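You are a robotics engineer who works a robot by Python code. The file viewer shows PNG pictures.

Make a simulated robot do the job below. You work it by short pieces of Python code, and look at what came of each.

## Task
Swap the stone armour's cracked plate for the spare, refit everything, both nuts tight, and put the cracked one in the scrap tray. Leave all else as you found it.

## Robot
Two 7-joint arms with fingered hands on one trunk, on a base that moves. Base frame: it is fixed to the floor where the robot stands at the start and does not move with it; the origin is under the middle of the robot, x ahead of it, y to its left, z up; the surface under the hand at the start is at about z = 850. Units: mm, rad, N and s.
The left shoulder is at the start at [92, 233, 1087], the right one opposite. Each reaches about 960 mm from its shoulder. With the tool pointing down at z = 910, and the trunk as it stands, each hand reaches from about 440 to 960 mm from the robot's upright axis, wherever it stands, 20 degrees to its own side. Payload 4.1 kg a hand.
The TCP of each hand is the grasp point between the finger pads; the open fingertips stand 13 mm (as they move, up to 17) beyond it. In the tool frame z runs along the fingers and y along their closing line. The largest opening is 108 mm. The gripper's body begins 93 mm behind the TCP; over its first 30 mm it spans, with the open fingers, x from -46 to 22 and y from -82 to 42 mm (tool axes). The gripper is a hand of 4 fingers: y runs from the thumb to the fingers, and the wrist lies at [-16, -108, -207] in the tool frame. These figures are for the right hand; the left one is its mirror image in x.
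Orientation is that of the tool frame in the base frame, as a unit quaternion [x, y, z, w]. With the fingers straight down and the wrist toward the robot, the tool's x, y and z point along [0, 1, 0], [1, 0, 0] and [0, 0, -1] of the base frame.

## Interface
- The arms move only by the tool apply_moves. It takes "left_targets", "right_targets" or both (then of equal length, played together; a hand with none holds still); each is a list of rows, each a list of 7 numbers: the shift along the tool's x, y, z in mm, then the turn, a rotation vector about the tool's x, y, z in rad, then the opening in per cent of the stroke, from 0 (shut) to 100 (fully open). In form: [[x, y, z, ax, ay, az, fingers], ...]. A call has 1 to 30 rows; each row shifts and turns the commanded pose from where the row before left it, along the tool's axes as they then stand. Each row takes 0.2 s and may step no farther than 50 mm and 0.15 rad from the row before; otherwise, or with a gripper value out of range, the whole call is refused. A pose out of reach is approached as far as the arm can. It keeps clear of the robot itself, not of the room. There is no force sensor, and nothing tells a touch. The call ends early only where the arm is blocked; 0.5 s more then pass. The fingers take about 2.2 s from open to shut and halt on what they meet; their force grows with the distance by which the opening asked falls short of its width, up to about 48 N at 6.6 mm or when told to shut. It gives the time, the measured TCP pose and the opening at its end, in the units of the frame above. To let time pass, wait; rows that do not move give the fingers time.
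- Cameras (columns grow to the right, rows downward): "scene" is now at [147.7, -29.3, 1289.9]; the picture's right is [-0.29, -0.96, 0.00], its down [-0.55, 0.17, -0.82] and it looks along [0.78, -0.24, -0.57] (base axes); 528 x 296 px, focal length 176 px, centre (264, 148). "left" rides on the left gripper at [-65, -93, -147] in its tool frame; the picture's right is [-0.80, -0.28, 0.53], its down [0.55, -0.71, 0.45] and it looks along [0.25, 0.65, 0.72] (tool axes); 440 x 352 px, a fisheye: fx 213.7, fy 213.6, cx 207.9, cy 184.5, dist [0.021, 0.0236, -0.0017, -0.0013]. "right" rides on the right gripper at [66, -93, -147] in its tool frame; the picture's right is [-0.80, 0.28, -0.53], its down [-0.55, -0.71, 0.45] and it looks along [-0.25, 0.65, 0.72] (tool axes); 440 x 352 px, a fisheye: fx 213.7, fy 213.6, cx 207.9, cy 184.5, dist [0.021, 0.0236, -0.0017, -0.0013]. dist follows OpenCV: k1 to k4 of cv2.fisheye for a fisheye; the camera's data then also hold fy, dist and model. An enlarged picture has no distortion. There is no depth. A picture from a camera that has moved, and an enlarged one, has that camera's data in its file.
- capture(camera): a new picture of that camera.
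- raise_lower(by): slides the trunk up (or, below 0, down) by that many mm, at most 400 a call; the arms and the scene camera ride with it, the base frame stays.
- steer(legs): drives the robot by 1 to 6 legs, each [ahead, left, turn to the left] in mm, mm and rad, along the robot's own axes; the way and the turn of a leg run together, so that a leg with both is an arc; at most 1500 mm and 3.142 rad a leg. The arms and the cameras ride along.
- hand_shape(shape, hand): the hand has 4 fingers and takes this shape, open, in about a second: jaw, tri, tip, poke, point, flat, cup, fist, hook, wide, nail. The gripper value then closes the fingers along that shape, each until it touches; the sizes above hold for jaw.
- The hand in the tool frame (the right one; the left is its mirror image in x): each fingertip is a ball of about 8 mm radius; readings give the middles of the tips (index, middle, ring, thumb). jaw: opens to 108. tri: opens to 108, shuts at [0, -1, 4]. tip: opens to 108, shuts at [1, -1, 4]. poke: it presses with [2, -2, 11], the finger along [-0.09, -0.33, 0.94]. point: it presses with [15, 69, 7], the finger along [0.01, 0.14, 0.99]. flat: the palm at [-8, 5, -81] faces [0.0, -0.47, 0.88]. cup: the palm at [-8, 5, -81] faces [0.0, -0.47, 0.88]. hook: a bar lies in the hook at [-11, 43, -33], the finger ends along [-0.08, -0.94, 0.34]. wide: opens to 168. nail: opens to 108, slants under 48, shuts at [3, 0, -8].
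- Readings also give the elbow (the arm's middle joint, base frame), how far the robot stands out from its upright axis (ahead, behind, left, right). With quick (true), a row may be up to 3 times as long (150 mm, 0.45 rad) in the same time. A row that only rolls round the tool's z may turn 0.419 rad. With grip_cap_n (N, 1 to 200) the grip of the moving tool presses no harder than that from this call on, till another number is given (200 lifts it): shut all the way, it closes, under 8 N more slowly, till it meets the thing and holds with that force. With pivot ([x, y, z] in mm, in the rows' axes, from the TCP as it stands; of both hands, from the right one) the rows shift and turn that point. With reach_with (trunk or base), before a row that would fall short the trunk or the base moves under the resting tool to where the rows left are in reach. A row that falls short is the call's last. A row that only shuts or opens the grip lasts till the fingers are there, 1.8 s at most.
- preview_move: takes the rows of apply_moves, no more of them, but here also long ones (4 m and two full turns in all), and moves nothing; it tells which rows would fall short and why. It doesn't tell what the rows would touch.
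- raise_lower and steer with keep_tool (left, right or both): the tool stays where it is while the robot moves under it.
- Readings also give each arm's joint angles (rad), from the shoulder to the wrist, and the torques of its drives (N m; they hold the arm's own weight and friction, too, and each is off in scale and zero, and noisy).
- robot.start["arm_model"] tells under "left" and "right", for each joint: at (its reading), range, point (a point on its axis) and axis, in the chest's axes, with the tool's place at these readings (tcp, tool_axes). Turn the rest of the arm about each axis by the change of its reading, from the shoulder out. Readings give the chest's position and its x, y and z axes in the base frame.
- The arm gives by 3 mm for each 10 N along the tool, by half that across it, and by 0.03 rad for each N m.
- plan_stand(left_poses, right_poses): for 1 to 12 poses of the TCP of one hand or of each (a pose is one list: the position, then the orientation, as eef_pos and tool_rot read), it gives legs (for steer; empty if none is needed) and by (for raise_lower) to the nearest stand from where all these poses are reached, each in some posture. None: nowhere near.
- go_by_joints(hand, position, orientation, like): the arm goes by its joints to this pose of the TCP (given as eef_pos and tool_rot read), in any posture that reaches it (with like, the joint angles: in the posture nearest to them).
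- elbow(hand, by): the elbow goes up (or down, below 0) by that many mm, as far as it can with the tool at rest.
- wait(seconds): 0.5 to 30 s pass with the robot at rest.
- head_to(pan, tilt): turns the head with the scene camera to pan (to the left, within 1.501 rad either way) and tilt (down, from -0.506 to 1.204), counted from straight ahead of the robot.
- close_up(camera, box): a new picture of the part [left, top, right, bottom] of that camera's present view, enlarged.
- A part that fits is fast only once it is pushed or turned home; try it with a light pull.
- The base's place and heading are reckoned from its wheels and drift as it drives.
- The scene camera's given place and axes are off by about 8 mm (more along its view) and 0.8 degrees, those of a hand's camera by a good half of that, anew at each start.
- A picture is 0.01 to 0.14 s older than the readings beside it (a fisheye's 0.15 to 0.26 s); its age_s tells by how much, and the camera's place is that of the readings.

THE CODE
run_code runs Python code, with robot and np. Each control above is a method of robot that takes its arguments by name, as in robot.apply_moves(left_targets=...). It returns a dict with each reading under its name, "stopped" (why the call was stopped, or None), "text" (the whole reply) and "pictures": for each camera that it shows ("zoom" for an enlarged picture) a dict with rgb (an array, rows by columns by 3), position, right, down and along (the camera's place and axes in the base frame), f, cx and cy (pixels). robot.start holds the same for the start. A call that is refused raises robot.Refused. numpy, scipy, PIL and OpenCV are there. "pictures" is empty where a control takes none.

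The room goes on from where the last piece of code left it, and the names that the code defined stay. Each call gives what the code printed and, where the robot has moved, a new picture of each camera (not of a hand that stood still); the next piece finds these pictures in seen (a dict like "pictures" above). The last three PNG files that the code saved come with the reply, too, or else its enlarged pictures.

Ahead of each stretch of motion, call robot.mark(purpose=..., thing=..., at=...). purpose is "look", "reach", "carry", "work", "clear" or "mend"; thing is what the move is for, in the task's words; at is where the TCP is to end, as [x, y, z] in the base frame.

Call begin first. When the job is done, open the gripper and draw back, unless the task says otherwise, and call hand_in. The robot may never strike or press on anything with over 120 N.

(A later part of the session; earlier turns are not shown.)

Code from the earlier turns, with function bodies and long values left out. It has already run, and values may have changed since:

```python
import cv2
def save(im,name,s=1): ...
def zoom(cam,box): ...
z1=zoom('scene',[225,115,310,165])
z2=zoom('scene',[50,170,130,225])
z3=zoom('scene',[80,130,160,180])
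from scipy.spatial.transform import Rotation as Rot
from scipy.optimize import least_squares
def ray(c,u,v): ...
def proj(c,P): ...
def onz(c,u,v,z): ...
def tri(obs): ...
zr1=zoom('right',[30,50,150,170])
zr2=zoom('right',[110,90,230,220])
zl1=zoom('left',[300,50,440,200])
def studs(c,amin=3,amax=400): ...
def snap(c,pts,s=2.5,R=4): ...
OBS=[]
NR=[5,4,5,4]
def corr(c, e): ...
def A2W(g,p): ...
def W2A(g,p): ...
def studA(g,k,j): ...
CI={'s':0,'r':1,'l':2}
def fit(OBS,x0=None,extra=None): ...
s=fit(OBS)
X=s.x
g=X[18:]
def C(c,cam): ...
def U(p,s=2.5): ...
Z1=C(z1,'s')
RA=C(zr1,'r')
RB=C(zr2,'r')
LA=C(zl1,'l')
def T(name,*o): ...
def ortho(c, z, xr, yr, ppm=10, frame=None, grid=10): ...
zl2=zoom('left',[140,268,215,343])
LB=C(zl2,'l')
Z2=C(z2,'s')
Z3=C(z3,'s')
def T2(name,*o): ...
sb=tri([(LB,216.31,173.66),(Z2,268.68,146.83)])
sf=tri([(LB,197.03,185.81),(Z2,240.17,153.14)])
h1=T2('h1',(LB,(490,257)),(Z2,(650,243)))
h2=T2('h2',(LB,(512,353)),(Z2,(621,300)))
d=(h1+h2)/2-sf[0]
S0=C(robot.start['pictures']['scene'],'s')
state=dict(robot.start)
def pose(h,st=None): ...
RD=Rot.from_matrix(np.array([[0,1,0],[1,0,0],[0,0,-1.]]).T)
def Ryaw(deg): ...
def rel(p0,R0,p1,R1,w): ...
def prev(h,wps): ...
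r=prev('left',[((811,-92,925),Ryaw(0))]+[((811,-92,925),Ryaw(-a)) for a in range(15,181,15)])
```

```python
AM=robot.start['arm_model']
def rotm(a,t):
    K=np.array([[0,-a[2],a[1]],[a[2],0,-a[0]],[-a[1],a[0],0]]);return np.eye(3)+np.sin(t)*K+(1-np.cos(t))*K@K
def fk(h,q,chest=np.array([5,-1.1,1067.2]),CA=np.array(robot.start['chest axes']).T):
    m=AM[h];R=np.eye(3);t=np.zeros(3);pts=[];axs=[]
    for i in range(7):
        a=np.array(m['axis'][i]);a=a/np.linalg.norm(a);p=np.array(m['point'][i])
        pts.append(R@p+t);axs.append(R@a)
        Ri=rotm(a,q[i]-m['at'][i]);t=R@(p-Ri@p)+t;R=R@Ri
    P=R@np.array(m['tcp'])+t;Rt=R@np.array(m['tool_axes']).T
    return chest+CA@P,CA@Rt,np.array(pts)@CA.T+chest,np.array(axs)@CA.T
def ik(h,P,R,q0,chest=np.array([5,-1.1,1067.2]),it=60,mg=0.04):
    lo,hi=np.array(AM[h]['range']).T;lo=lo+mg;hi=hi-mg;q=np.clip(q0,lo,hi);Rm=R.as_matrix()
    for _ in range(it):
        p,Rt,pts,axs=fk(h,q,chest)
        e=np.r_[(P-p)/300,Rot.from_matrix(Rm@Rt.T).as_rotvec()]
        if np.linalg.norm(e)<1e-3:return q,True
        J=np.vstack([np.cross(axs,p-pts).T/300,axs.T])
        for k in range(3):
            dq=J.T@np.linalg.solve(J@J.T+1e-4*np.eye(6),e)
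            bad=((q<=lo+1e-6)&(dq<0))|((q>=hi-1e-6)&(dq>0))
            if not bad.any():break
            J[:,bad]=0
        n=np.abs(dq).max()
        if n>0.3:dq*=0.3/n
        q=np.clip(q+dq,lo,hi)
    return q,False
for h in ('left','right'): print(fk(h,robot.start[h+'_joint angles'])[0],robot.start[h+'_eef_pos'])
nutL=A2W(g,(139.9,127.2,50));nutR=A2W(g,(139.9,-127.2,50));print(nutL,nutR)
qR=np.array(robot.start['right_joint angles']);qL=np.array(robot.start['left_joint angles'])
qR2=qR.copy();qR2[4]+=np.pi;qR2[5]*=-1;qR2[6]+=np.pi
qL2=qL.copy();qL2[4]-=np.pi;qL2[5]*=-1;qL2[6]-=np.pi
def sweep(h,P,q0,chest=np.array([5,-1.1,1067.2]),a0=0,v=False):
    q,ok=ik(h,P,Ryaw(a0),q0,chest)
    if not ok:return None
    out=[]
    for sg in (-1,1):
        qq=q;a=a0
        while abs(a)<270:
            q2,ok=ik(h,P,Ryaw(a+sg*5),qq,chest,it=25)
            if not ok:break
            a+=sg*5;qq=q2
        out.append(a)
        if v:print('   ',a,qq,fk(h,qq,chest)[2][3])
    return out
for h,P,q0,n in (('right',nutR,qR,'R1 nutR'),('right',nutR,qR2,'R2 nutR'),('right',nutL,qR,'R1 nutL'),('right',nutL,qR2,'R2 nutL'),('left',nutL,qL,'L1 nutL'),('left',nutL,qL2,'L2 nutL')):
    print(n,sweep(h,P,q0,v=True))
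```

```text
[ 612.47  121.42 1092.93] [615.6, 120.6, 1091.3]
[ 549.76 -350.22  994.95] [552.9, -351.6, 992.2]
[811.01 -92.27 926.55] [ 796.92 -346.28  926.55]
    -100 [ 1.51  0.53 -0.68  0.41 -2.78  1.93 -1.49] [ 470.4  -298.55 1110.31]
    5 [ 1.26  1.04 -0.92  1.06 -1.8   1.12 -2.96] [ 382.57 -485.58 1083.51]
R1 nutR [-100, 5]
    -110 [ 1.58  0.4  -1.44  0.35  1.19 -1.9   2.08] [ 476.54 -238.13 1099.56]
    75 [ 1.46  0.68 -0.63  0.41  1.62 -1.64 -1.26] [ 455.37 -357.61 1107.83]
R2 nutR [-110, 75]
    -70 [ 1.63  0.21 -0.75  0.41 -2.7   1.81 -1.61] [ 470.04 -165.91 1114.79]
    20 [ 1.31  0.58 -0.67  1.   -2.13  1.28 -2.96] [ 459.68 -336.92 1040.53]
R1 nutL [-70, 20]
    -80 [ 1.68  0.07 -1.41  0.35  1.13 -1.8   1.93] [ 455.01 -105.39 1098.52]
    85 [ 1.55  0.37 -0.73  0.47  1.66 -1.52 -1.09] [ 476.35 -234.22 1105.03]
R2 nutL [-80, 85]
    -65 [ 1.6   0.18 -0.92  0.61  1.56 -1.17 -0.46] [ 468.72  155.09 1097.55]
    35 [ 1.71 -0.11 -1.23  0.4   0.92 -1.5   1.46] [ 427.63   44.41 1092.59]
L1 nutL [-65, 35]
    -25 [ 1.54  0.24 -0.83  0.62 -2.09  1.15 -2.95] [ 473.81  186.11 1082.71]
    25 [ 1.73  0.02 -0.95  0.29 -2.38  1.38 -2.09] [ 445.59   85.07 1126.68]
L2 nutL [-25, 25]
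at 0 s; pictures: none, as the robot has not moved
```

```python
P1=nutR+[0,0,75]
for a in (-90,-95,-100):
    q=qR2
    for aa in np.linspace(0,a,10): q,ok=ik('right',P1,Ryaw(aa),q)
    print(a,q,ok)
q=qR2
for aa in np.linspace(0,-90,10): q,ok=ik('right',P1,Ryaw(aa),q)
qgo=q
for t in np.linspace(0,1,11):
    p,R,pts,_=fk('right',qR+(qgo-qR)*t); print(round(t,1),p,R[:,2],'cam',p+R@[66,-93,-147],'elb',pts[3])
for dx,dy in ((0,0),(60,0),(60,-80)):
    ch=np.array([5+dx,-1.1+dy,1067.2])
    print(dx,dy,sweep('right',nutR,qR2,ch),sweep('right',nutL,qR2,ch),sweep('left',nutL,qL,ch))
sp=(sb[0]);print(sweep('left',sp,qL),sweep('left',A2W(g,(42.7,23,12)),qL),sweep('left',np.array([850,355,880]),qL))
# table edge
zt=zoom('scene',[100,170,400,296]);save(zt,'a.png',2)
```

```text
-90 [ 1.6   0.68 -1.3   0.91  1.09 -1.96  1.98] True
-95 [ 1.63  0.64 -1.37  0.82  1.16 -1.96  2.03] True
-100 [ 1.66  0.59 -1.43  0.69  1.21 -1.97  2.05] True
0.0 [ 549.76 -350.22  994.95] [ 0. -0. -1.] cam [ 456.2  -284.28 1141.63] elb [ 229.24 -593.81 1084.18]
0.1 [ 584.7  -232.29 1054.73] [ 0.02  0.66 -0.75] cam [ 501.54 -267.7  1217.35] elb [ 258.52 -580.99 1074.27]
0.2 [ 624.87 -169.96 1162.37] [ 0.07  0.99 -0.12] cam [ 560.09 -300.3  1278.27] elb [ 288.22 -564.69 1068.16]
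0.3 [ 686.95 -179.03 1266.73] [0.26 0.81 0.53] cam [ 626.8  -353.98 1286.45] elb [ 317.58 -545.07 1065.9 ]
0.4 [ 767.8 -238.4 1320. ] [0.57 0.27 0.78] cam [ 683.67 -385.38 1242.97] elb [ 345.88 -522.32 1067.45]
0.5 [ 846.63 -309.59 1305.06] [ 0.81 -0.29  0.52] cam [ 719.32 -371.69 1184.43] elb [ 372.4  -496.69 1072.63]
0.6 [ 900.52 -361.87 1238.42] [ 0.81 -0.58 -0.04] cam [ 742.01 -324.01 1148.65] elb [ 396.51 -468.47 1081.18]
0.7 [ 918.23 -384.53 1152.28] [ 0.61 -0.55 -0.58] cam [ 769.94 -272.41 1144.72] elb [ 417.63 -437.98 1092.75]
0.8 [ 901.56 -382.85 1074.71] [ 0.33 -0.33 -0.88] cam [ 809.71 -241.87 1154.11] elb [ 435.28 -405.59 1106.9 ]
0.9 [ 858.32 -367.44 1021.89] [ 0.13 -0.1  -0.99] cam [ 847.62 -238.91 1155.98] elb [ 449.07 -371.67 1123.14]
1.0 [ 796.92 -346.27 1001.55] [ 0. -0. -1.] cam [ 862.92 -253.27 1148.55] elb [ 458.71 -336.62 1140.94]
0 0 [-110, 75] [-80, 85] [-65, 35]
60 0 [-140, 105] [-110, 115] [-95, 60]
60 -80 [-140, 120] [-90, 110] [-110, 85]
[-210, 145] [-100, 50] [-45, 80]
at 0 s; pictures: a.png
```

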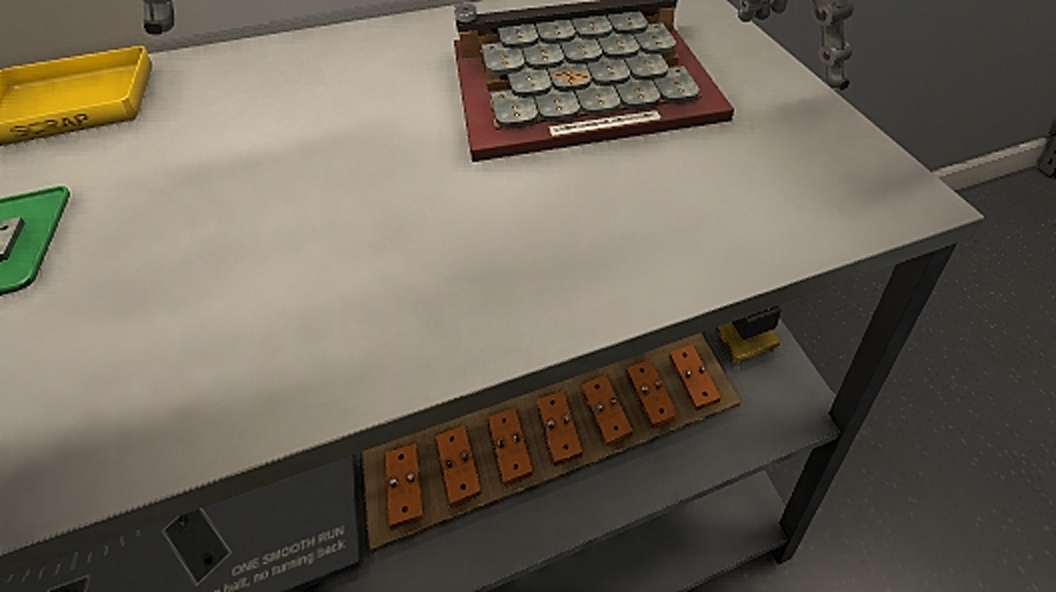

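```python
ZT=C(zt,'s')
for p in [(984,216),(0,556),(500,385)]: print('table edge',onz(ZT,*U(p,2),850))
print('leg foot',onz(ZT,*U((790,562),2),0))
for p in [(398,176),(490,243)]: print('rack foot',onz(S0,*p,0))
for dx,dy in ((0,-100),(0,-200),(40,-100),(40,-150),(40,-200),(70,-150),(70,-200),(40,-280)):
    ch=np.array([5+dx,-1.1+dy,1067.2])
    print(dx,dy,'R',sweep('right',nutR,qR,ch,a0=-20),'L',sweep('left',nutL,qL,ch),'LR',sweep('left',nutR,qL,ch),'p32',sweep('left',A2W(g,(119,-23,28)),qL,ch),'spare',sweep('left',sp,qL,ch),'tray',sweep('left',np.array([845,350,880]),qL,ch,a0=20))
```

```text
table edge [ 418.25 -508.72  850.  ]
table edge [374.45 249.23 850.  ]
table edge [390.31 -46.95 850.  ]
leg foot [ 420.77 -496.37    0.  ]
rack foot [ 1037.73 -1780.32     0.  ]
rack foot [  303.12 -1798.35     0.  ]
0 -100 R [-100, 10] L [-80, 60] LR None p32 [-75, 35] spare [-185, 160] tray [-30, 80]
0 -200 R [-90, 20] L [-85, 80] LR [-65, 25] p32 [-90, 65] spare [-100, 175] tray [0, 65]
40 -100 R [-120, 15] L [-100, 80] LR [-55, 0] p32 [-95, 50] spare [-200, 150] tray [-50, 100]
40 -150 R [-115, 20] L [-105, 90] LR [-75, 25] p32 [-105, 65] spare [-185, 160] tray [-35, 95]
40 -200 R [-110, 25] L [-105, 100] LR [-85, 45] p32 [-110, 80] spare [-170, 175] tray [-25, 90]
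70 -150 R [-130, 25] L [-120, 105] LR [-90, 40] p32 [-120, 80] spare [-195, 150] tray [-50, 110]
70 -200 R [-125, 30] L [-125, 115] LR [-100, 55] p32 [-125, 95] spare [-180, 165] tray [-35, 105]
40 -280 R [-95, 30] L [-105, 115] LR [-100, 65] p32 [-120, 105] spare [-80, 175] tray [5, 70]
at 0 s; pictures: none, as the robot has not moved
```

```python
LOG=[]
def upd(r):
    global state
    if 'left_eef_pos' in r or 'right_eef_pos' in r:
        state={**state,**{k:v for k,v in r.items() if k!='pictures'}}; LOG.append(state)
    if r.get('stopped'): print('STOPPED',r['stopped'])
    for k in r:
        if 'short' in k: print(k,r[k])
    return r
def yaw(R):
    y=R.apply([0,1,0]);return np.degrees(np.arctan2(y[1],y[0]))
def show(h):
    p,R=pose(h);print(h,'t',state['time'],p,'A',W2A(g,p),'yaw %.2f'%yaw(R),'z',R.apply([0,0,1])*57.3,'w',state[h+'_width']);print('   tips',state[h+'_fingertips'],'\n   q',state[h+'_joint angles'],'tau',state[h+'_joint torques'])
robot.mark(purpose='reach',thing='the two nuts of the armour',at=[655,-30,1091])
r=upd(robot.steer(legs=[[40,-150,0]]));print(r['text'])
```

```text
time: 1.8
left_eef_pos: [655.7, -31.4, 1091.5]
left_tool_rot: [0.708, 0.707, -0.001, -0.002]
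left_width: 107.5
left_shape: jaw
left_fingertips: [[-9.4, 61.0, 4.2], [9.6, 60.6, 4.6], [27.2, 62.2, 0.4], [6.7, -61.0, 2.2]]
left_joint angles: [1.471, 0.906, -0.791, 2.084, 1.222, -1.852, 1.339]
left_joint torques: [22.44, 7.0, 9.62, -1.06, -1.69, 0.21, 0.1]
left_elbow: [460.2, 276.5, 1135.4]
right_eef_pos: [592.0, -502.4, 992.4]
right_tool_rot: [0.707, 0.707, 0.001, -0.002]
right_width: 107.4
right_shape: jaw
right_fingertips: [[9.2, 61.2, 4.4], [-10.0, 62.9, 4.3], [-27.4, 61.6, -0.1], [-7.7, -61.4, 2.7]]
right_joint angles: [0.805, 1.438, -0.302, 1.955, -1.81, 1.489, -2.489]
right_joint torques: [15.56, 12.22, 9.18, -0.51, 0.45, -0.75, 0.13]
right_elbow: [268.9, -741.6, 1085.3]
trunk travel left (down, up): [-575.0, 365.0]
robot x, y, heading: [40.9, -150.0, 0.001]
stands out: [698.0, 289.0, 501.0, 673.0]
chest position: [44.1, -150.3, 1066.9]
chest axes: [[1.0, -0.0009, -0.0043], [0.0009, 1.0, 0.002], [0.0043, -0.0021, 1.0]]
head pan, tilt: [-0.293, 0.607]
at 2 s; pictures: scene, right, left
```

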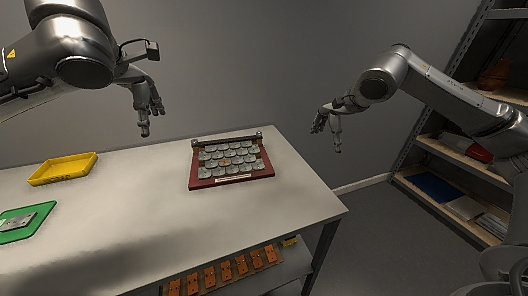

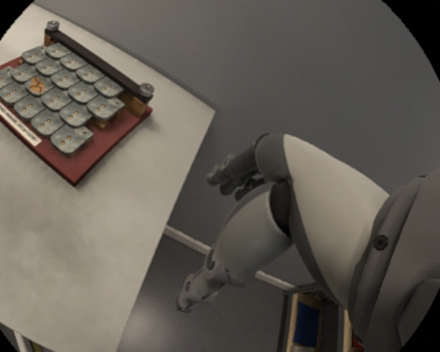

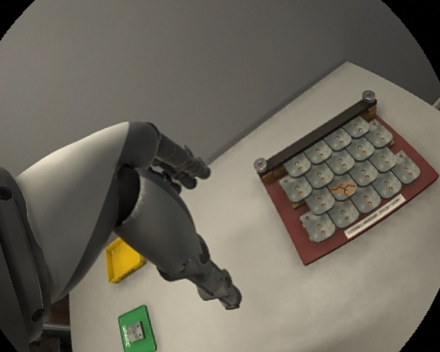

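```python
CN={'s':'scene','r':'right','l':'left'}
def cap(cam):
    r=robot.capture(camera=CN[cam]);return r['pictures'][CN[cam]]
def boxof(c,P,pad=6,minsz=0):
    uv=proj(c,P);H,W=c['rgb'].shape[:2]
    l,t=uv.min(0)-pad;r,b=uv.max(0)+pad
    if r-l<minsz: m=(l+r)/2;l,r=m-minsz/2,m+minsz/2
    if b-t<minsz: m=(t+b)/2;t,b=m-minsz/2,m+minsz/2
    return [int(max(0,l)),int(max(0,t)),int(min(W,r+1)),int(min(H,b+1))]
def zoomat(cam,P,pad=6,minsz=0,full=None):
    full=full or cap(cam)
    return zoom(CN[cam],boxof(C(full,cam),P,pad,minsz))
ALLK=[(r,i) for r in range(4) for i in range(NR[r])]
PRESENT=set(ALLK)-{(1,1)}
def studblob(c,uv,rad):
    # centre of the brass blob close to uv
    a=c['rgb'].astype(float);H,W=a.shape[:2];R=int(rad*1.9+3)
    u,v=int(round(uv[0])),int(round(uv[1]))
    if u-R<0 or v-R<0 or u+R>=W or v+R>=H:return None
    p=a[v-R:v+R+1,u-R:u+R+1];s=(p[...,0]-p[...,2])/(p.sum(2)/3+25)
    if s.max()<0.55:return None
    m=(s>0.42).astype(np.uint8)
    from scipy.ndimage import binary_fill_holes
    m=binary_fill_holes(m).astype(np.uint8)
    n,lab,st,cen=cv2.connectedComponentsWithStats(m)
    if n<2:return None
    i=1+np.argmin(np.linalg.norm(cen[1:]-[R,R],axis=1))
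    x,y,w,h,ar=st[i]
    if x==0 or y==0 or x+w==2*R+1 or y+h==2*R+1:return None
    if not(0.3*np.pi*rad**2<ar<2.2*np.pi*rad**2):return None
    return cen[i]+[u-R,v-R]
def detect(c,cam,gg=None,keys=None):
    gg=g if gg is None else gg;cc=C(c,cam);out=[]
    for k in (keys or sorted(PRESENT)):
        for j in (0,1):
            P=A2W(gg,studA(gg,k,j))
            if (P-cc['position'])@cc['along']<30:continue
            uv=proj(cc,P)[0];a=proj(cc,P+[3,0,0])[0]-uv;b=proj(cc,P+[0,3,0])[0]-uv
            rad=np.sqrt(abs(a[0]*b[1]-a[1]*b[0]))
            q=studblob(c,uv,rad)
            if q is not None: out.append((k,j,q,rad))
    return out
VIEWS=[]
def addview(cam,c,shot,epoch=1,**kw):
    d=detect(c,cam,**kw)
    if len(d)>=3: VIEWS.append(dict(cam=cam,c={k:v for k,v in c.items() if k!='rgb'},shot=(cam,shot),epoch=epoch,pts=d))
    if d:
        gg=kw.get('gg',g);e=np.array([(q-proj(C(c,cam),A2W(gg,studA(gg,k,j)))[0])/rad*3 for k,j,q,rad in d])
        print(cam,len(d),'resid mm mean',e.mean(0),'sd',e.std(0))
    else: print(cam,'none')
g0=g.copy()
for cam,c in (('s',z1),('r',zr1),('r',zr2),('l',zl1)): addview(cam,c,0,0)
def look(cam,keys=None,split=True):
    full=cap(cam);out=[]
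    sets=[[k for k in (keys or sorted(PRESENT)) if (studA(g,k,0)[1]>=0)==side] for side in (True,False)] if split and cam!='s' else [keys or sorted(PRESENT)]
    for ks in sets:
        P=np.array([A2W(g,studA(g,k,j)) for k in ks for j in (0,1)])
        if len(P)==0:continue
        uv=proj(C(full,cam),P);H,W=full['rgb'].shape[:2]
        ok=(uv[:,0]>3)&(uv[:,0]<W-3)&(uv[:,1]>3)&(uv[:,1]<H-3)
        if ok.sum()<3:continue
        c=zoomat(cam,P[ok],pad=8,full=full);addview(cam,c,state['time'],keys=ks);out.append(c)
    return out
def refit(verbose=True):
    global X,g,g0,NU
    shots=sorted({v['shot'] for v in VIEWS});ns=len(shots)
    x0=np.r_[X[:18],g,g0[[0,1,2,3]]-g[[0,1,2,3]],np.zeros(6*ns)]
    pre=[(v,np.array([[k[0],-(k[1]-(NR[k[0]]-1)/2),j] for k,j,q,rad in v['pts']]),np.array([q for k,j,q,rad in v['pts']]),np.array([rad for k,j,q,rad in v['pts']])) for v in VIEWS]
    def res(x):
        gg=x[18:26];ga=gg.copy();ga[:4]+=x[26:30];out=[]
        for v,K,Q,rad in pre:
            i=shots.index(v['shot']);o=6*CI[v['cam']]
            cc=corr(v['c'],x[o:o+6]+x[30+6*i:36+6*i]);G=gg if v['epoch'] else ga
            P=A2W(G,np.stack([K[:,0]*G[5]-K[:,2]*G[7],K[:,1]*G[4],K[:,0]*G[6]],1))
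            out.append(((proj(cc,P)-Q)/(0.3+rad[:,None]/3*0.15)).ravel())
        out.append(x[:3]/5);out.append(x[3:6]/0.008)
        for o in (6,12): out.append(x[o:o+3]/2.8);out.append(x[o+3:o+6]/0.0045)
        out.append(x[26:30]/[5,5,.5,.01]);out.append((x[30:].reshape(-1,6)/[.3,.3,.3,.001,.001,.001]).ravel())
        return np.concatenate(out)
    sc=np.r_[[1,1,1,.003,.003,.003]*3,1,1,1,.003,.1,.1,.1,.1,1,1,1,.003,[.3,.3,.3,.001,.001,.001]*ns]
    s=least_squares(res,x0,x_scale=sc,max_nfev=15)
    X=s.x[:26].copy();g=X[18:26].copy();g0=g.copy();g0[:4]+=s.x[26:30];NU=dict(zip(shots,s.x[30:].reshape(-1,6)))
    cov=np.linalg.inv(s.jac.T@s.jac)
    if verbose:
        print(X[:18].reshape(3,6)*[1,1,1,57.3,57.3,57.3]);print('g',g,'yaw',g[3]*57.3,'sd',np.sqrt(np.diag(cov))[18:22]*[1,1,1,57.3],'rms',np.sqrt(np.mean(s.fun**2)),'drift',s.x[26:30]*[1,1,1,57.3])
        for k,v in NU.items():print('  ',k,v*[1,1,1,57.3,57.3,57.3])
zs=look('s');zl=look('l');zr=look('r')
refit()
save(zl[0],'a.png',2);save(zs[0],'b.png',2)
```

```text
s 34 resid mm mean [-0.03 -0.64] sd [0.1  0.13]
r 22 resid mm mean [ 0.2  -0.47] sd [0.11 0.12]
r 24 resid mm mean [ 0.27 -0.42] sd [0.06 0.09]
l 20 resid mm mean [ 0.1  -0.74] sd [0.26 0.3 ]
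s 34 resid mm mean [-1.07 -0.82] sd [0.09 0.09]
l 18 resid mm mean [ 2.53 -2.2 ] sd [0.14 0.25]
l 15 resid mm mean [ 2.92 -2.17] sd [0.1 0.2]
r none
r none
[[ 1.2   3.62  2.73  0.57  0.24 -0.12]
 [ 3.76 -1.44 -2.55 -0.06 -0.09 -0.12]
 [ 0.19  2.71  2.46  0.   -0.07  0.2 ]]
g [ 664.07 -213.1   877.9    -0.06   45.94   38.02    8.04   12.99] yaw -3.22092709080044 sd [2.63 2.02 3.45 0.18] rms 0.31204993424431293 drift [ 0.03  1.67 -0.2   0.06]
   ('l', 0) [ 0.17 -0.08 -0.06  0.01  0.04 -0.01]
   ('l', 1.8) [-0.16  0.11  0.09 -0.   -0.05  0.02]
   ('r', 0) [ 0.04 -0.02 -0.03 -0.   -0.   -0.01]
   ('s', 0) [-0.2  -0.01 -0.04 -0.   -0.07  0.  ]
   ('s', 1.8) [ 0.21  0.02  0.05  0.01  0.07 -0.  ]
at 2 s; pictures: a.png, b.png
```

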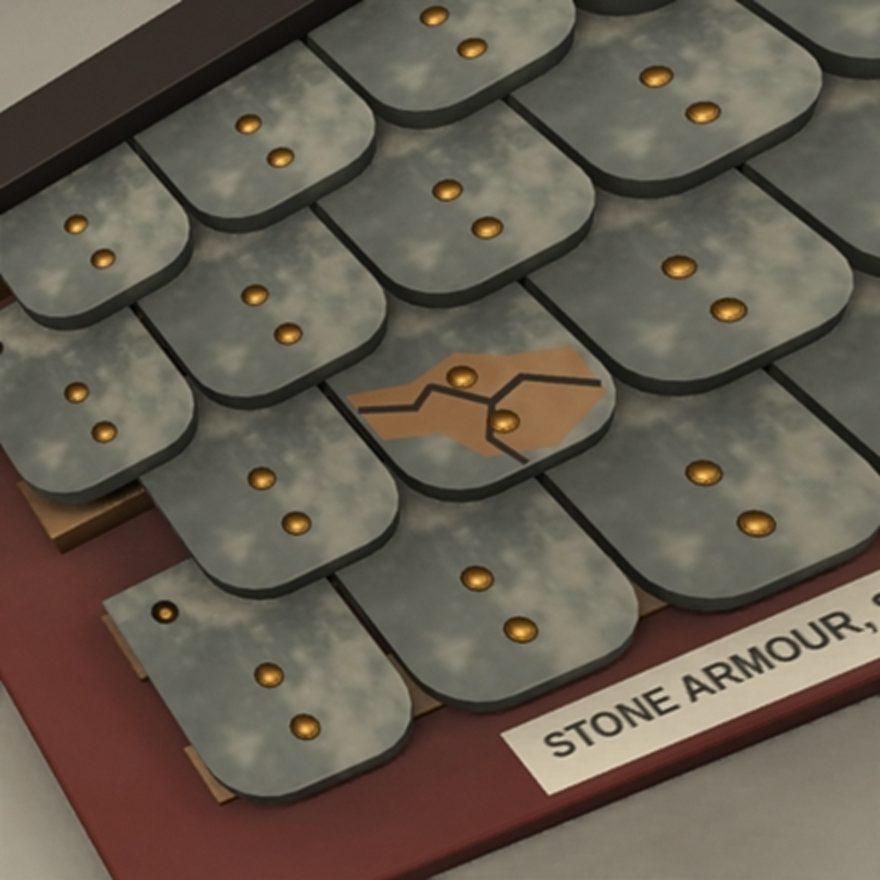

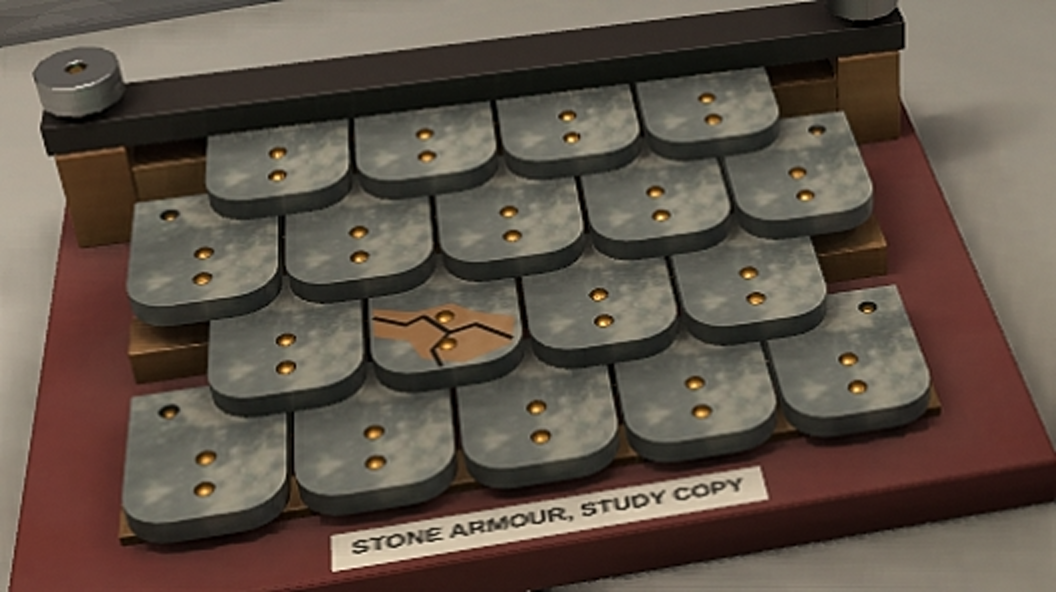

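```python
from scipy.spatial.transform import Slerp
def path(p0,R0,w0,wps,v=40.,a=0.14,rnd=25.,ease=True,n=None):
    """rows along rounded polyline; wps: (P,R,w)"""
    Ps=[np.array(p0,float)]+[np.array(w[0],float) for w in wps];Rs=[R0]+[w[1] for w in wps];Ws=[w0]+[w[2] for w in wps]
    L=[max(np.linalg.norm(Ps[i+1]-Ps[i])/v,(Rs[i].inv()*Rs[i+1]).magnitude()/a,1e-3) for i in range(len(wps))]
    S=np.r_[0,np.cumsum(L)];sl=Slerp(S,Rot.concatenate(Rs));Pa=np.array(Ps)
    def lin(s):return np.array([np.interp(s,S,Pa[:,i]) for i in range(3)])
    def pos(s):
        for i in range(1,len(Ps)-1):
            h=min(rnd/v,L[i-1]/2,L[i]/2)
            if h>0 and abs(s-S[i])<h:
                t=(s-S[i]+h)/(2*h);return (1-t)**2*lin(S[i]-h)+2*t*(1-t)*Ps[i]+t*t*lin(S[i]+h)
        return lin(s)
    if ease:
        N=n or max(2,int(np.ceil(S[-1]+1.4)));wt=np.ones(N);wt[0]=.6;wt[-1]=.35
        if N>3:wt[-2]=.7
    else:
        N=n or max(1,int(np.ceil(S[-1])));wt=np.ones(N)
    ss=np.minimum(np.cumsum(wt)/wt.sum()*S[-1],S[-1]);rows=[];p,R=Ps[0],R0
    for s in ss:
        p1,R1=pos(s),sl(s);rows.append([float(x) for x in rel(p,R,p1,R1,np.interp(s,S,Ws))]);p,R=p1,R1
    return rows
GRIP={'left':100.,'right':100.}
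def run(h,rows,**kw):
    for i in range(0,len(rows),30):
        r=upd(robot.apply_moves(**{h+'_targets':rows[i:i+30]},**kw));GRIP[h]=rows[min(len(rows),i+30)-1][6]
        if r.get('stopped'):break
    return r
def pct(mm):return float(np.clip(mm/108*100,0,100))
def go(h,wps,kw={},**k):
    p,R=pose(h);return run(h,path(p,R,GRIP[h],wps,**k),**kw)
def mark(purpose,thing,at):robot.mark(purpose=purpose,thing=thing,at=[float(x) for x in at])
nutL=A2W(g,(139.7,127,50));nutR=A2W(g,(139.7,-127,50))
P=nutL+[0,0,45]
mark('reach','left nut',P)
upd(robot.hand_shape(shape='tri',hand='left'));show('left')
p,R=pose('left');rows=path(p,R,100,[(P,Ryaw(-93),pct(52))])
pv=robot.preview_move(left_targets=rows);print(len(rows),pv['text'])
if not pv.get('left hand would fall short') or 'none' in str(pv.get('left hand would fall short')).lower():
    r=run('left',rows);show('left');print(P)
```

```text
left t 2.7 [ 654.7  -28.6 1090.3] A [-19.72 183.68 212.4 ] yaw 0.00 z [ -0.16   0.   -57.3 ] w 105.8
   tips [[-9.5, 61.1, 4.0], [9.6, 60.6, 4.6], [27.5, -8.3, -56.2], [6.7, -61.0, 2.2]] 
   q [1.471, 0.906, -0.791, 2.086, 1.222, -1.852, 1.339] tau [22.47, 6.21, 9.29, -1.45, -1.76, 0.34, 0.07]
13 every row is in reach
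left fingertips at the last pose, as now bent (base frame): [[797.0, -155.0, 971.0], [817.0, -156.0, 971.0], [838.0, -88.0, 1032.0], [821.0, -34.0, 973.0]]
left t 6.5 [810.4 -95.6 974.2] A [139.5  125.54  96.3 ] yaw -93.09 z [  0.11  -0.12 -57.3 ] w 51.3
   tips [[-9.3, 33.3, 4.2], [10.3, 34.5, 3.5], [26.5, -7.9, -60.0], [2.6, -34.6, 2.7]] 
   q [1.513, 0.476, -0.744, 0.864, 1.747, -1.573, -0.913] tau [29.58, 7.77, 7.26, 3.01, -0.38, 0.56, 0.08]
[810.68 -94.15 972.9 ]
at 6 s; pictures: scene, left
```

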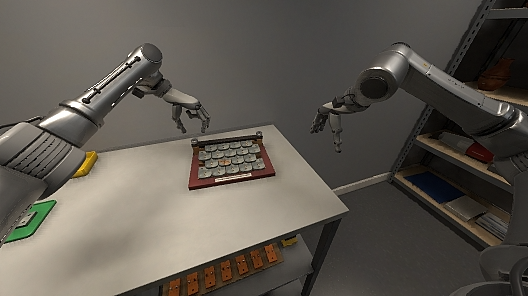

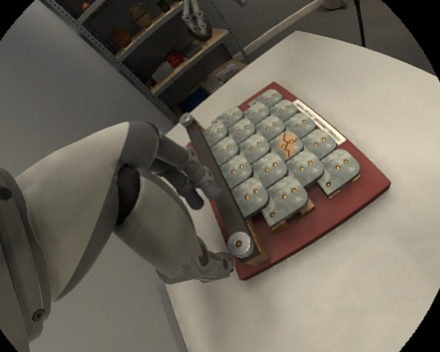

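```python
VIEWS[:]=[v for v in VIEWS if v['shot'][1]!=1.8]
zs=look('s');zl=look('l');zr=look('r')
refit()
zl=look('l');zr=look('r')
a=zoomat('l',[nutL],minsz=110);save(a,'a.png',2)
b=zoomat('s',[nutL,nutL+[0,0,70]],minsz=50);save(b,'b.png',2)
save(zl[0],'c.png',2)
```

```text
s 34 resid mm mean [-1.68  0.12] sd [0.08 0.09]
l none
l none
r 18 resid mm mean [-0.   -1.18] sd [0.55 0.31]
r 16 resid mm mean [-0.87 -1.94] sd [0.31 0.21]
[[-0.65  2.63  2.87  0.49  0.26 -0.14]
 [ 3.93 -1.14 -3.14  0.01 -0.23 -0.11]
 [ 0.74  2.68  2.91 -0.04  0.07  0.18]]
g [ 664.97 -210.02  878.27   -0.06   45.86   37.89    8.04   12.96] yaw -3.219730589454342 sd [2.69 2.03 3.57 0.18] rms 0.2944275651000635 drift [-1.88 -0.9   0.21  0.07]
   ('l', 0) [ 0.01  0.03  0.03 -0.    0.    0.01]
   ('r', 0) [ 0.   -0.08  0.13 -0.02  0.01 -0.02]
   ('r', 6.5) [ 0.04  0.06 -0.16  0.02 -0.03  0.01]
   ('s', 0) [ 0.06  0.05 -0.11 -0.    0.03 -0.01]
   ('s', 6.5) [-0.06 -0.04  0.12  0.01 -0.02  0.01]
l none
l none
r 17 resid mm mean [0.48 0.02] sd [0.16 0.26]
r 16 resid mm mean [0.36 0.23] sd [0.05 0.1 ]
at 6 s; pictures: a.png, b.png, c.png
```

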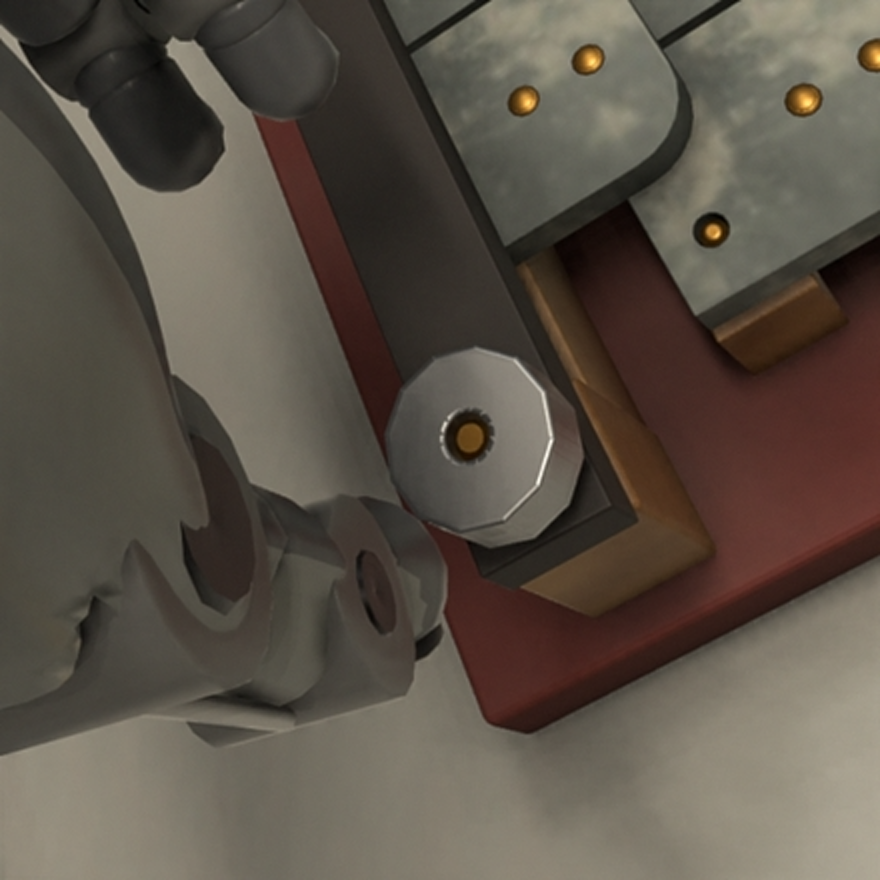

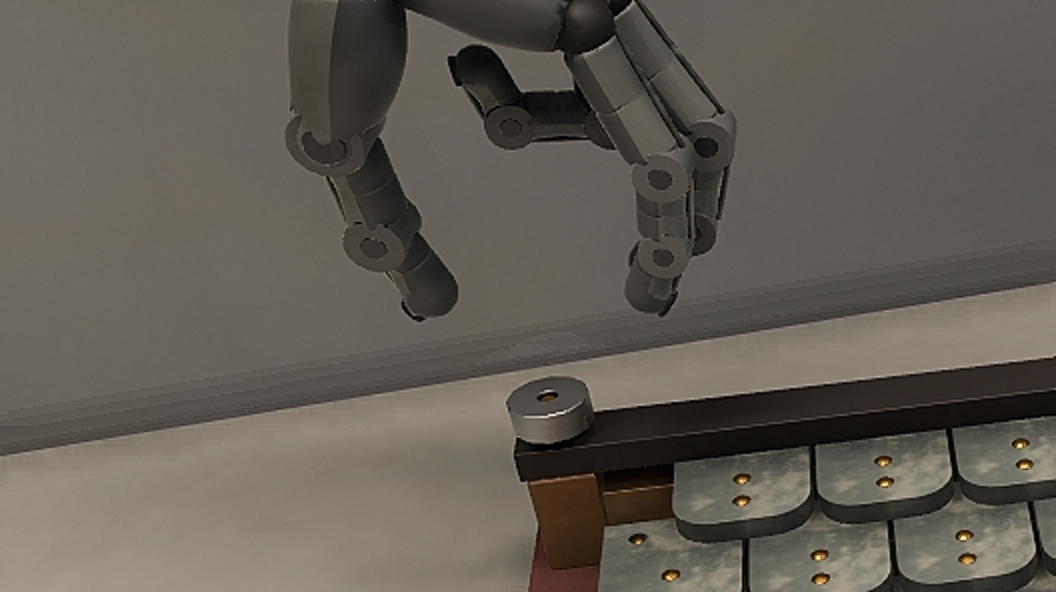

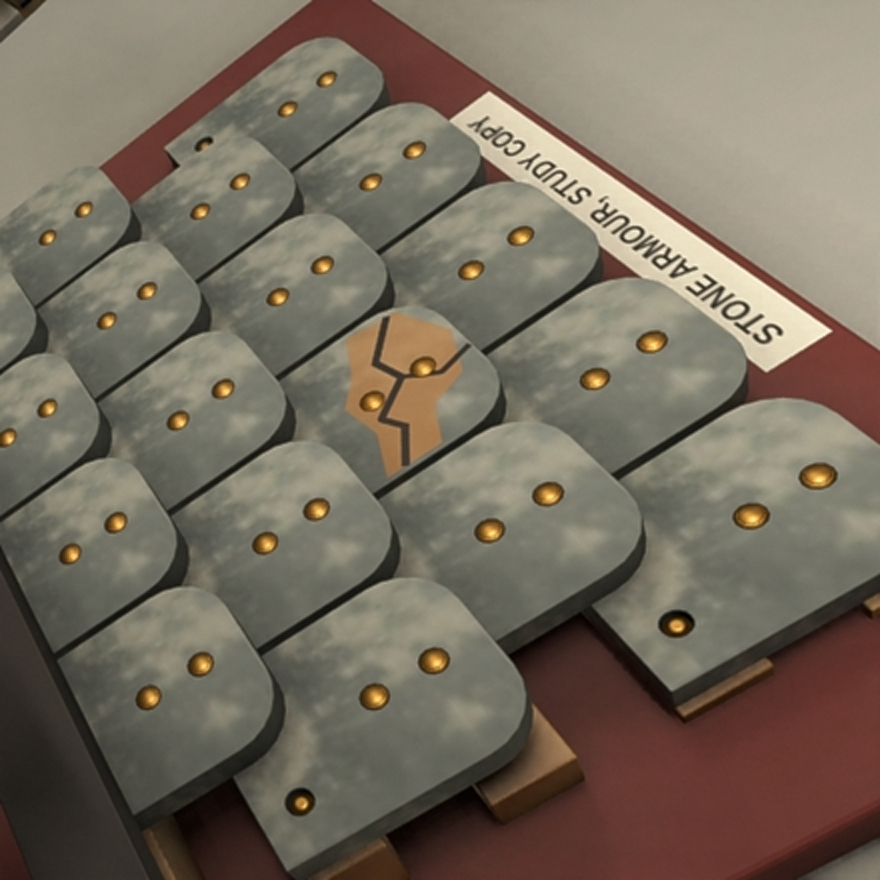

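```python
from scipy.ndimage import binary_fill_holes
def blobs(c):
    a=c['rgb'].astype(float);s=(a[...,0]-a[...,2])/(a.sum(2)/3+25)
    m=binary_fill_holes((s>0.42)&(a[...,1]>0.55*a[...,0])).astype(np.uint8)
    n,lab,st,cen=cv2.connectedComponentsWithStats(m)
    return np.array([[*cen[i],st[i,4]] for i in range(1,n) if st[i,4]>6 and st[i,4]>0.5*st[i,2]*st[i,3]]).reshape(-1,3)
def detect(c,cam,gg=None,keys=None):
    gg=g if gg is None else gg;cc=C(c,cam);L=[];H,W=c['rgb'].shape[:2]
    for k in (keys or sorted(PRESENT)):
        for j in (0,1):
            P=A2W(gg,studA(gg,k,j))
            if (P-cc['position'])@cc['along']<30:continue
            uv=proj(cc,P)[0];a=proj(cc,P+[3,0,0])[0]-uv;b=proj(cc,P+[0,3,0])[0]-uv
            if 0<uv[0]<W and 0<uv[1]<H:L.append((k,j,uv,a/3,b/3,np.sqrt(abs(a[0]*b[1]-a[1]*b[0]))))
    B=blobs(c)
    if len(B)==0 or not L:return []
    UV=np.array([l[2] for l in L]);A_=np.array([l[3] for l in L]);B_=np.array([l[4] for l in L]);rad=np.array([l[5] for l in L]);best=(1e9,0,0)
    for dx in np.arange(-9,9.1,1):
        for dy in np.arange(-9,9.1,1):
            d=np.linalg.norm((UV+dx*A_+dy*B_)[:,None]-B[None,:,:2],axis=2).min(1)/rad
            sc=np.minimum(d,1).sum()+0.002*(dx*dx+dy*dy)
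            if sc<best[0]:best=(sc,dx,dy)
    out=[]
    for k,j,uv,a,b,rd in L:
        q=studblob(c,uv+best[1]*a+best[2]*b,rd)
        if q is not None and np.linalg.norm(q-(uv+best[1]*a+best[2]*b))<0.8*rd:out.append((k,j,q,rd))
    return out
import inspect
def refit(verbose=True):
    global X,g,g0,NU
    shots=sorted({v['shot'] for v in VIEWS});ns=len(shots)
    x0=np.r_[X[:18],g,g0[:4]-g[:4],np.zeros(6*ns)]
    pre=[(v,np.array([[k[0],-(k[1]-(NR[k[0]]-1)/2),j] for k,j,q,rad in v['pts']]),np.array([q for k,j,q,rad in v['pts']]),np.array([rad for k,j,q,rad in v['pts']])) for v in VIEWS]
    def res(x):
        gg=x[18:26];ga=gg.copy();ga[:4]+=x[26:30];out=[]
        for v,K,Q,rad in pre:
            i=shots.index(v['shot']);o=6*CI[v['cam']]
            cc=corr(v['c'],x[o:o+6]+x[30+6*i:36+6*i]);G=gg if v['epoch'] else ga
            P=A2W(G,np.stack([K[:,0]*G[5]-K[:,2]*G[7],K[:,1]*G[4],K[:,0]*G[6]],1))
            out.append(((proj(cc,P)-Q)/(0.2+rad[:,None]/3*0.12)).ravel())
        out.append(x[:3]/5);out.append(x[3:6]/0.008)
        for o in (6,12): out.append(x[o:o+3]/2.8);out.append(x[o+3:o+6]/0.0045)
        out.append((gg[4:]-[46,38,8,13])/[.01,.02,.05,.05])
        out.append(x[26:30]/[5,5,.5,.01]);out.append((x[30:].reshape(-1,6)/[.3,.3,.3,.001,.001,.001]).ravel())
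        if EXTRA: out.append(EXTRA(x))
        return np.concatenate(out)
    sc=np.r_[[1,1,1,.003,.003,.003]*3,1,1,1,.003,.1,.1,.1,.1,1,1,1,.003,[.3,.3,.3,.001,.001,.001]*ns]
    s=least_squares(res,x0,x_scale=sc,max_nfev=15,loss='soft_l1',f_scale=2)
    X=s.x[:26].copy();g=X[18:26].copy();g0=g.copy();g0[:4]+=s.x[26:30];NU=dict(zip(shots,s.x[30:].reshape(-1,6)))
    cov=np.linalg.inv(s.jac.T@s.jac)
    if verbose:
        print(X[:18].reshape(3,6)*[1,1,1,57.3,57.3,57.3]);print('g',g,'yaw',g[3]*57.3,'sd',np.sqrt(np.diag(cov))[18:22]*[1,1,1,57.3],'rms',np.sqrt(np.mean(s.fun**2)),'drift',s.x[26:30]*[1,1,1,57.3])
        for k,v in NU.items():print('  ',k,v*[1,1,1,57.3,57.3,57.3])
EXTRA=None
VIEWS[:]=[v for v in VIEWS if v['shot'][1]==0]
zs=look('s');zl=look('l');zr=look('r')
refit()
def tipsW(h):
    p,R=pose(h);return p+R.apply(np.array(state[h+'_fingertips']))
def drawballs(c,cam,Ps,rad=8,s=2,im=None):
    cc=C(c,cam);im=cv2.resize(c['rgb'],None,fx=s,fy=s,interpolation=cv2.INTER_CUBIC) if im is None else im
    for P in Ps:
        d=P-cc['position'];D=np.linalg.norm(d);d/=D;e1=np.cross(d,[.1,.2,1]);e1/=np.linalg.norm(e1);e2=np.cross(d,e1)
        t=np.linspace(0,2*np.pi,40);uv=proj(cc,P+rad*(np.outer(np.cos(t),e1)+np.outer(np.sin(t),e2)))
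        cv2.polylines(im,[(((uv+.5)*s-.5)*16).astype(np.int32)],True,(0,255,0),1,cv2.LINE_AA,4)
    return im
save(drawballs(a,'l',tipsW('left')),'a.png');save(drawballs(b,'s',tipsW('left')),'b.png')
```

```text
s 34 resid mm mean [0.53 0.19] sd [0.16 0.09]
l 18 resid mm mean [7.48 2.26] sd [0.45 0.48]
l 16 resid mm mean [7.27 1.89] sd [0.29 0.37]
r 16 resid mm mean [0.48 0.02] sd [0.14 0.26]
r 16 resid mm mean [0.36 0.23] sd [0.05 0.1 ]
[[-4.06  3.69  2.03  0.48  0.2  -0.22]
 [ 1.71 -3.71 -2.82 -0.01 -0.33 -0.27]
 [-2.8   4.81  4.67  0.    0.04  0.11]]
g [ 665.53 -205.97  876.69   -0.05   46.     37.99    8.04   13.  ] yaw -3.056698611119076 sd [0.63 0.58 2.29 0.17] rms 0.42107075333096705 drift [-0.9  -1.28  0.29  0.02]
   ('l', 0) [ 0.08  0.12  0.1  -0.05 -0.    0.01]
   ('l', 6.5) [-0.11 -0.08 -0.06  0.05  0.01 -0.01]
   ('r', 0) [ 0.03 -0.12  0.15 -0.02  0.02  0.02]
   ('r', 6.5) [-0.01  0.08 -0.18  0.02 -0.04 -0.04]
   ('s', 0) [ 0.07 -0.01 -0.17  0.01  0.03 -0.01]
   ('s', 6.5) [-0.08  0.02  0.17 -0.   -0.03  0.  ]
at 6 s; pictures: a.png, b.png
```

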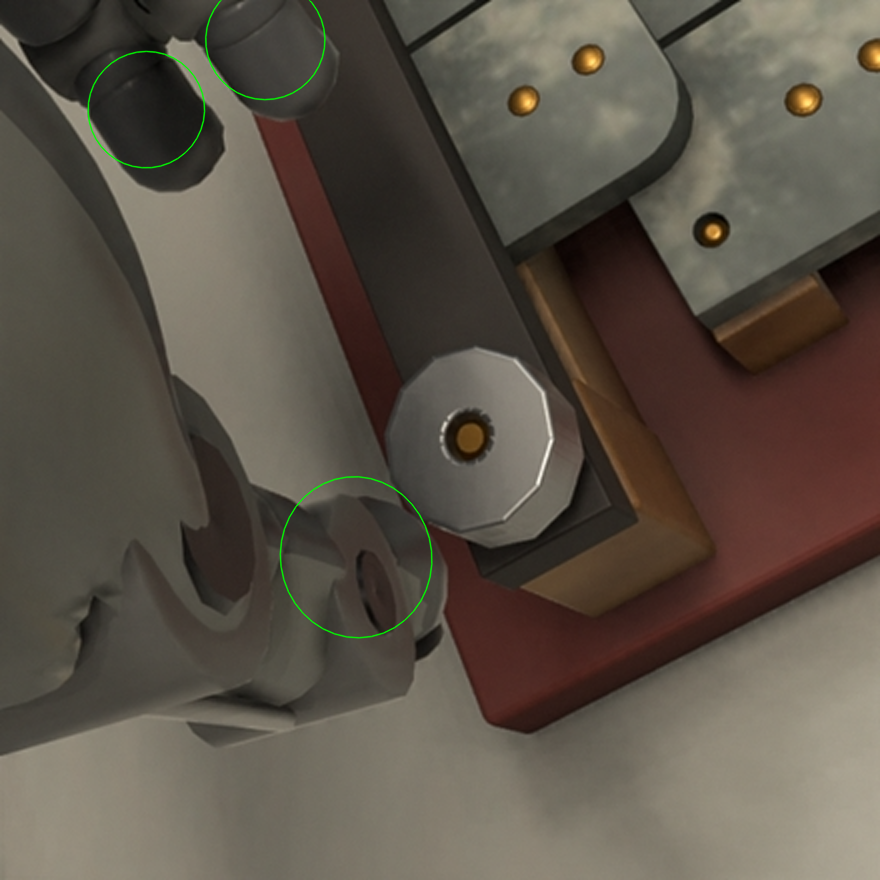

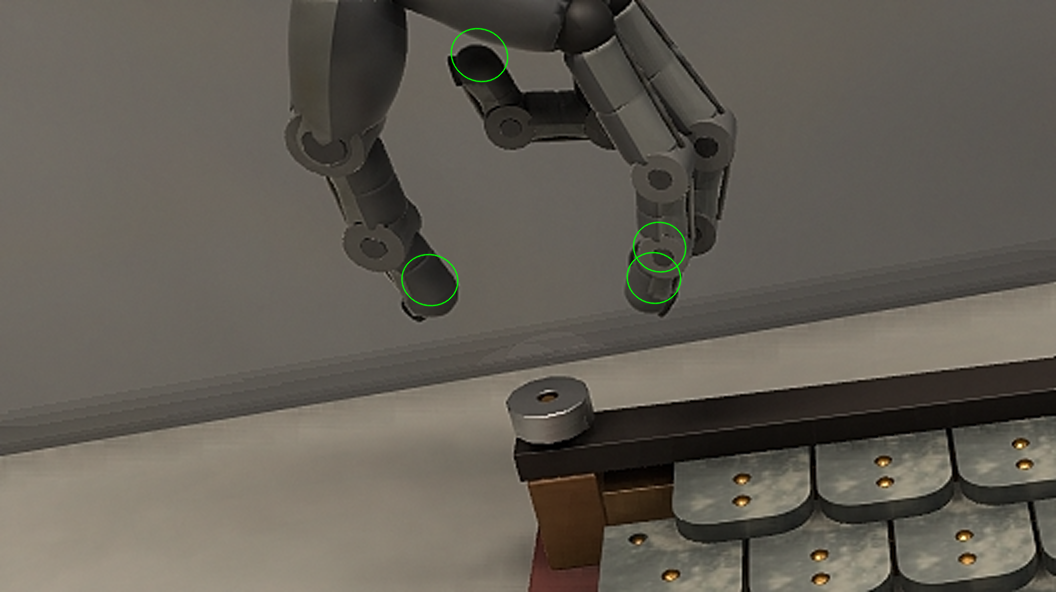

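```python
def CS(c,cam,t=None):
    nu=NU.get((cam,state['time'] if t is None else t),np.zeros(6));return corr(c,X[6*CI[cam]:6*CI[cam]+6]+nu)
nutL=A2W(g,(139.7,127,50));nutR=A2W(g,(139.7,-127,50))
cr=zoomat('r',[nutR],minsz=70);cl=zoomat('r',[nutL],minsz=60)
A_=CS(a,'l');B_=CS(b,'s')
def TA(name,*o):
    P,e=tri([(c,*U(p,2)) for c,p in o]);print(name,W2A(g,P),e);return P
TA('hole top',(A_,(467,436)),(B_,(547,396)))
TA('bar FL top',(A_,(612,513)),(B_,(517,455)))
TA('bar FL bot',(A_,(636,520)),(B_,(519,481)))
TA('post bot',(A_,(715,551)),(B_,(544,571)))
for z in (35.7,):
    for p in [(612,513),(481,573)]:print(W2A(g,onz(A_,*U(p,2),g[2]+z)))
save(np.hstack([ortho(A_,49,(115,165),(105,150)),ortho(B_,49,(115,165),(105,150)),ortho(CS(cl,'r'),49,(115,165),(105,150))]),'a.png')
save(cr,'b.png',2)
c=zoomat('r',tipsW('left')[[0,1,3]],minsz=60);save(drawballs(c,'r',tipsW('left')),'c.png')
```

```text
hole top [139.15 127.04  49.35] [0.0, 0.0]
bar FL top [129.51 139.52  33.67] [0.7, 0.7]
bar FL bot [128.4  139.93  24.92] [0.3, 0.3]
post bot [126.88 138.87 -10.71] [1.1, 1.1]
[128.67 140.86  35.7 ]
[149.58 139.43  35.7 ]
at 6 s; pictures: a.png, b.png, c.png
```

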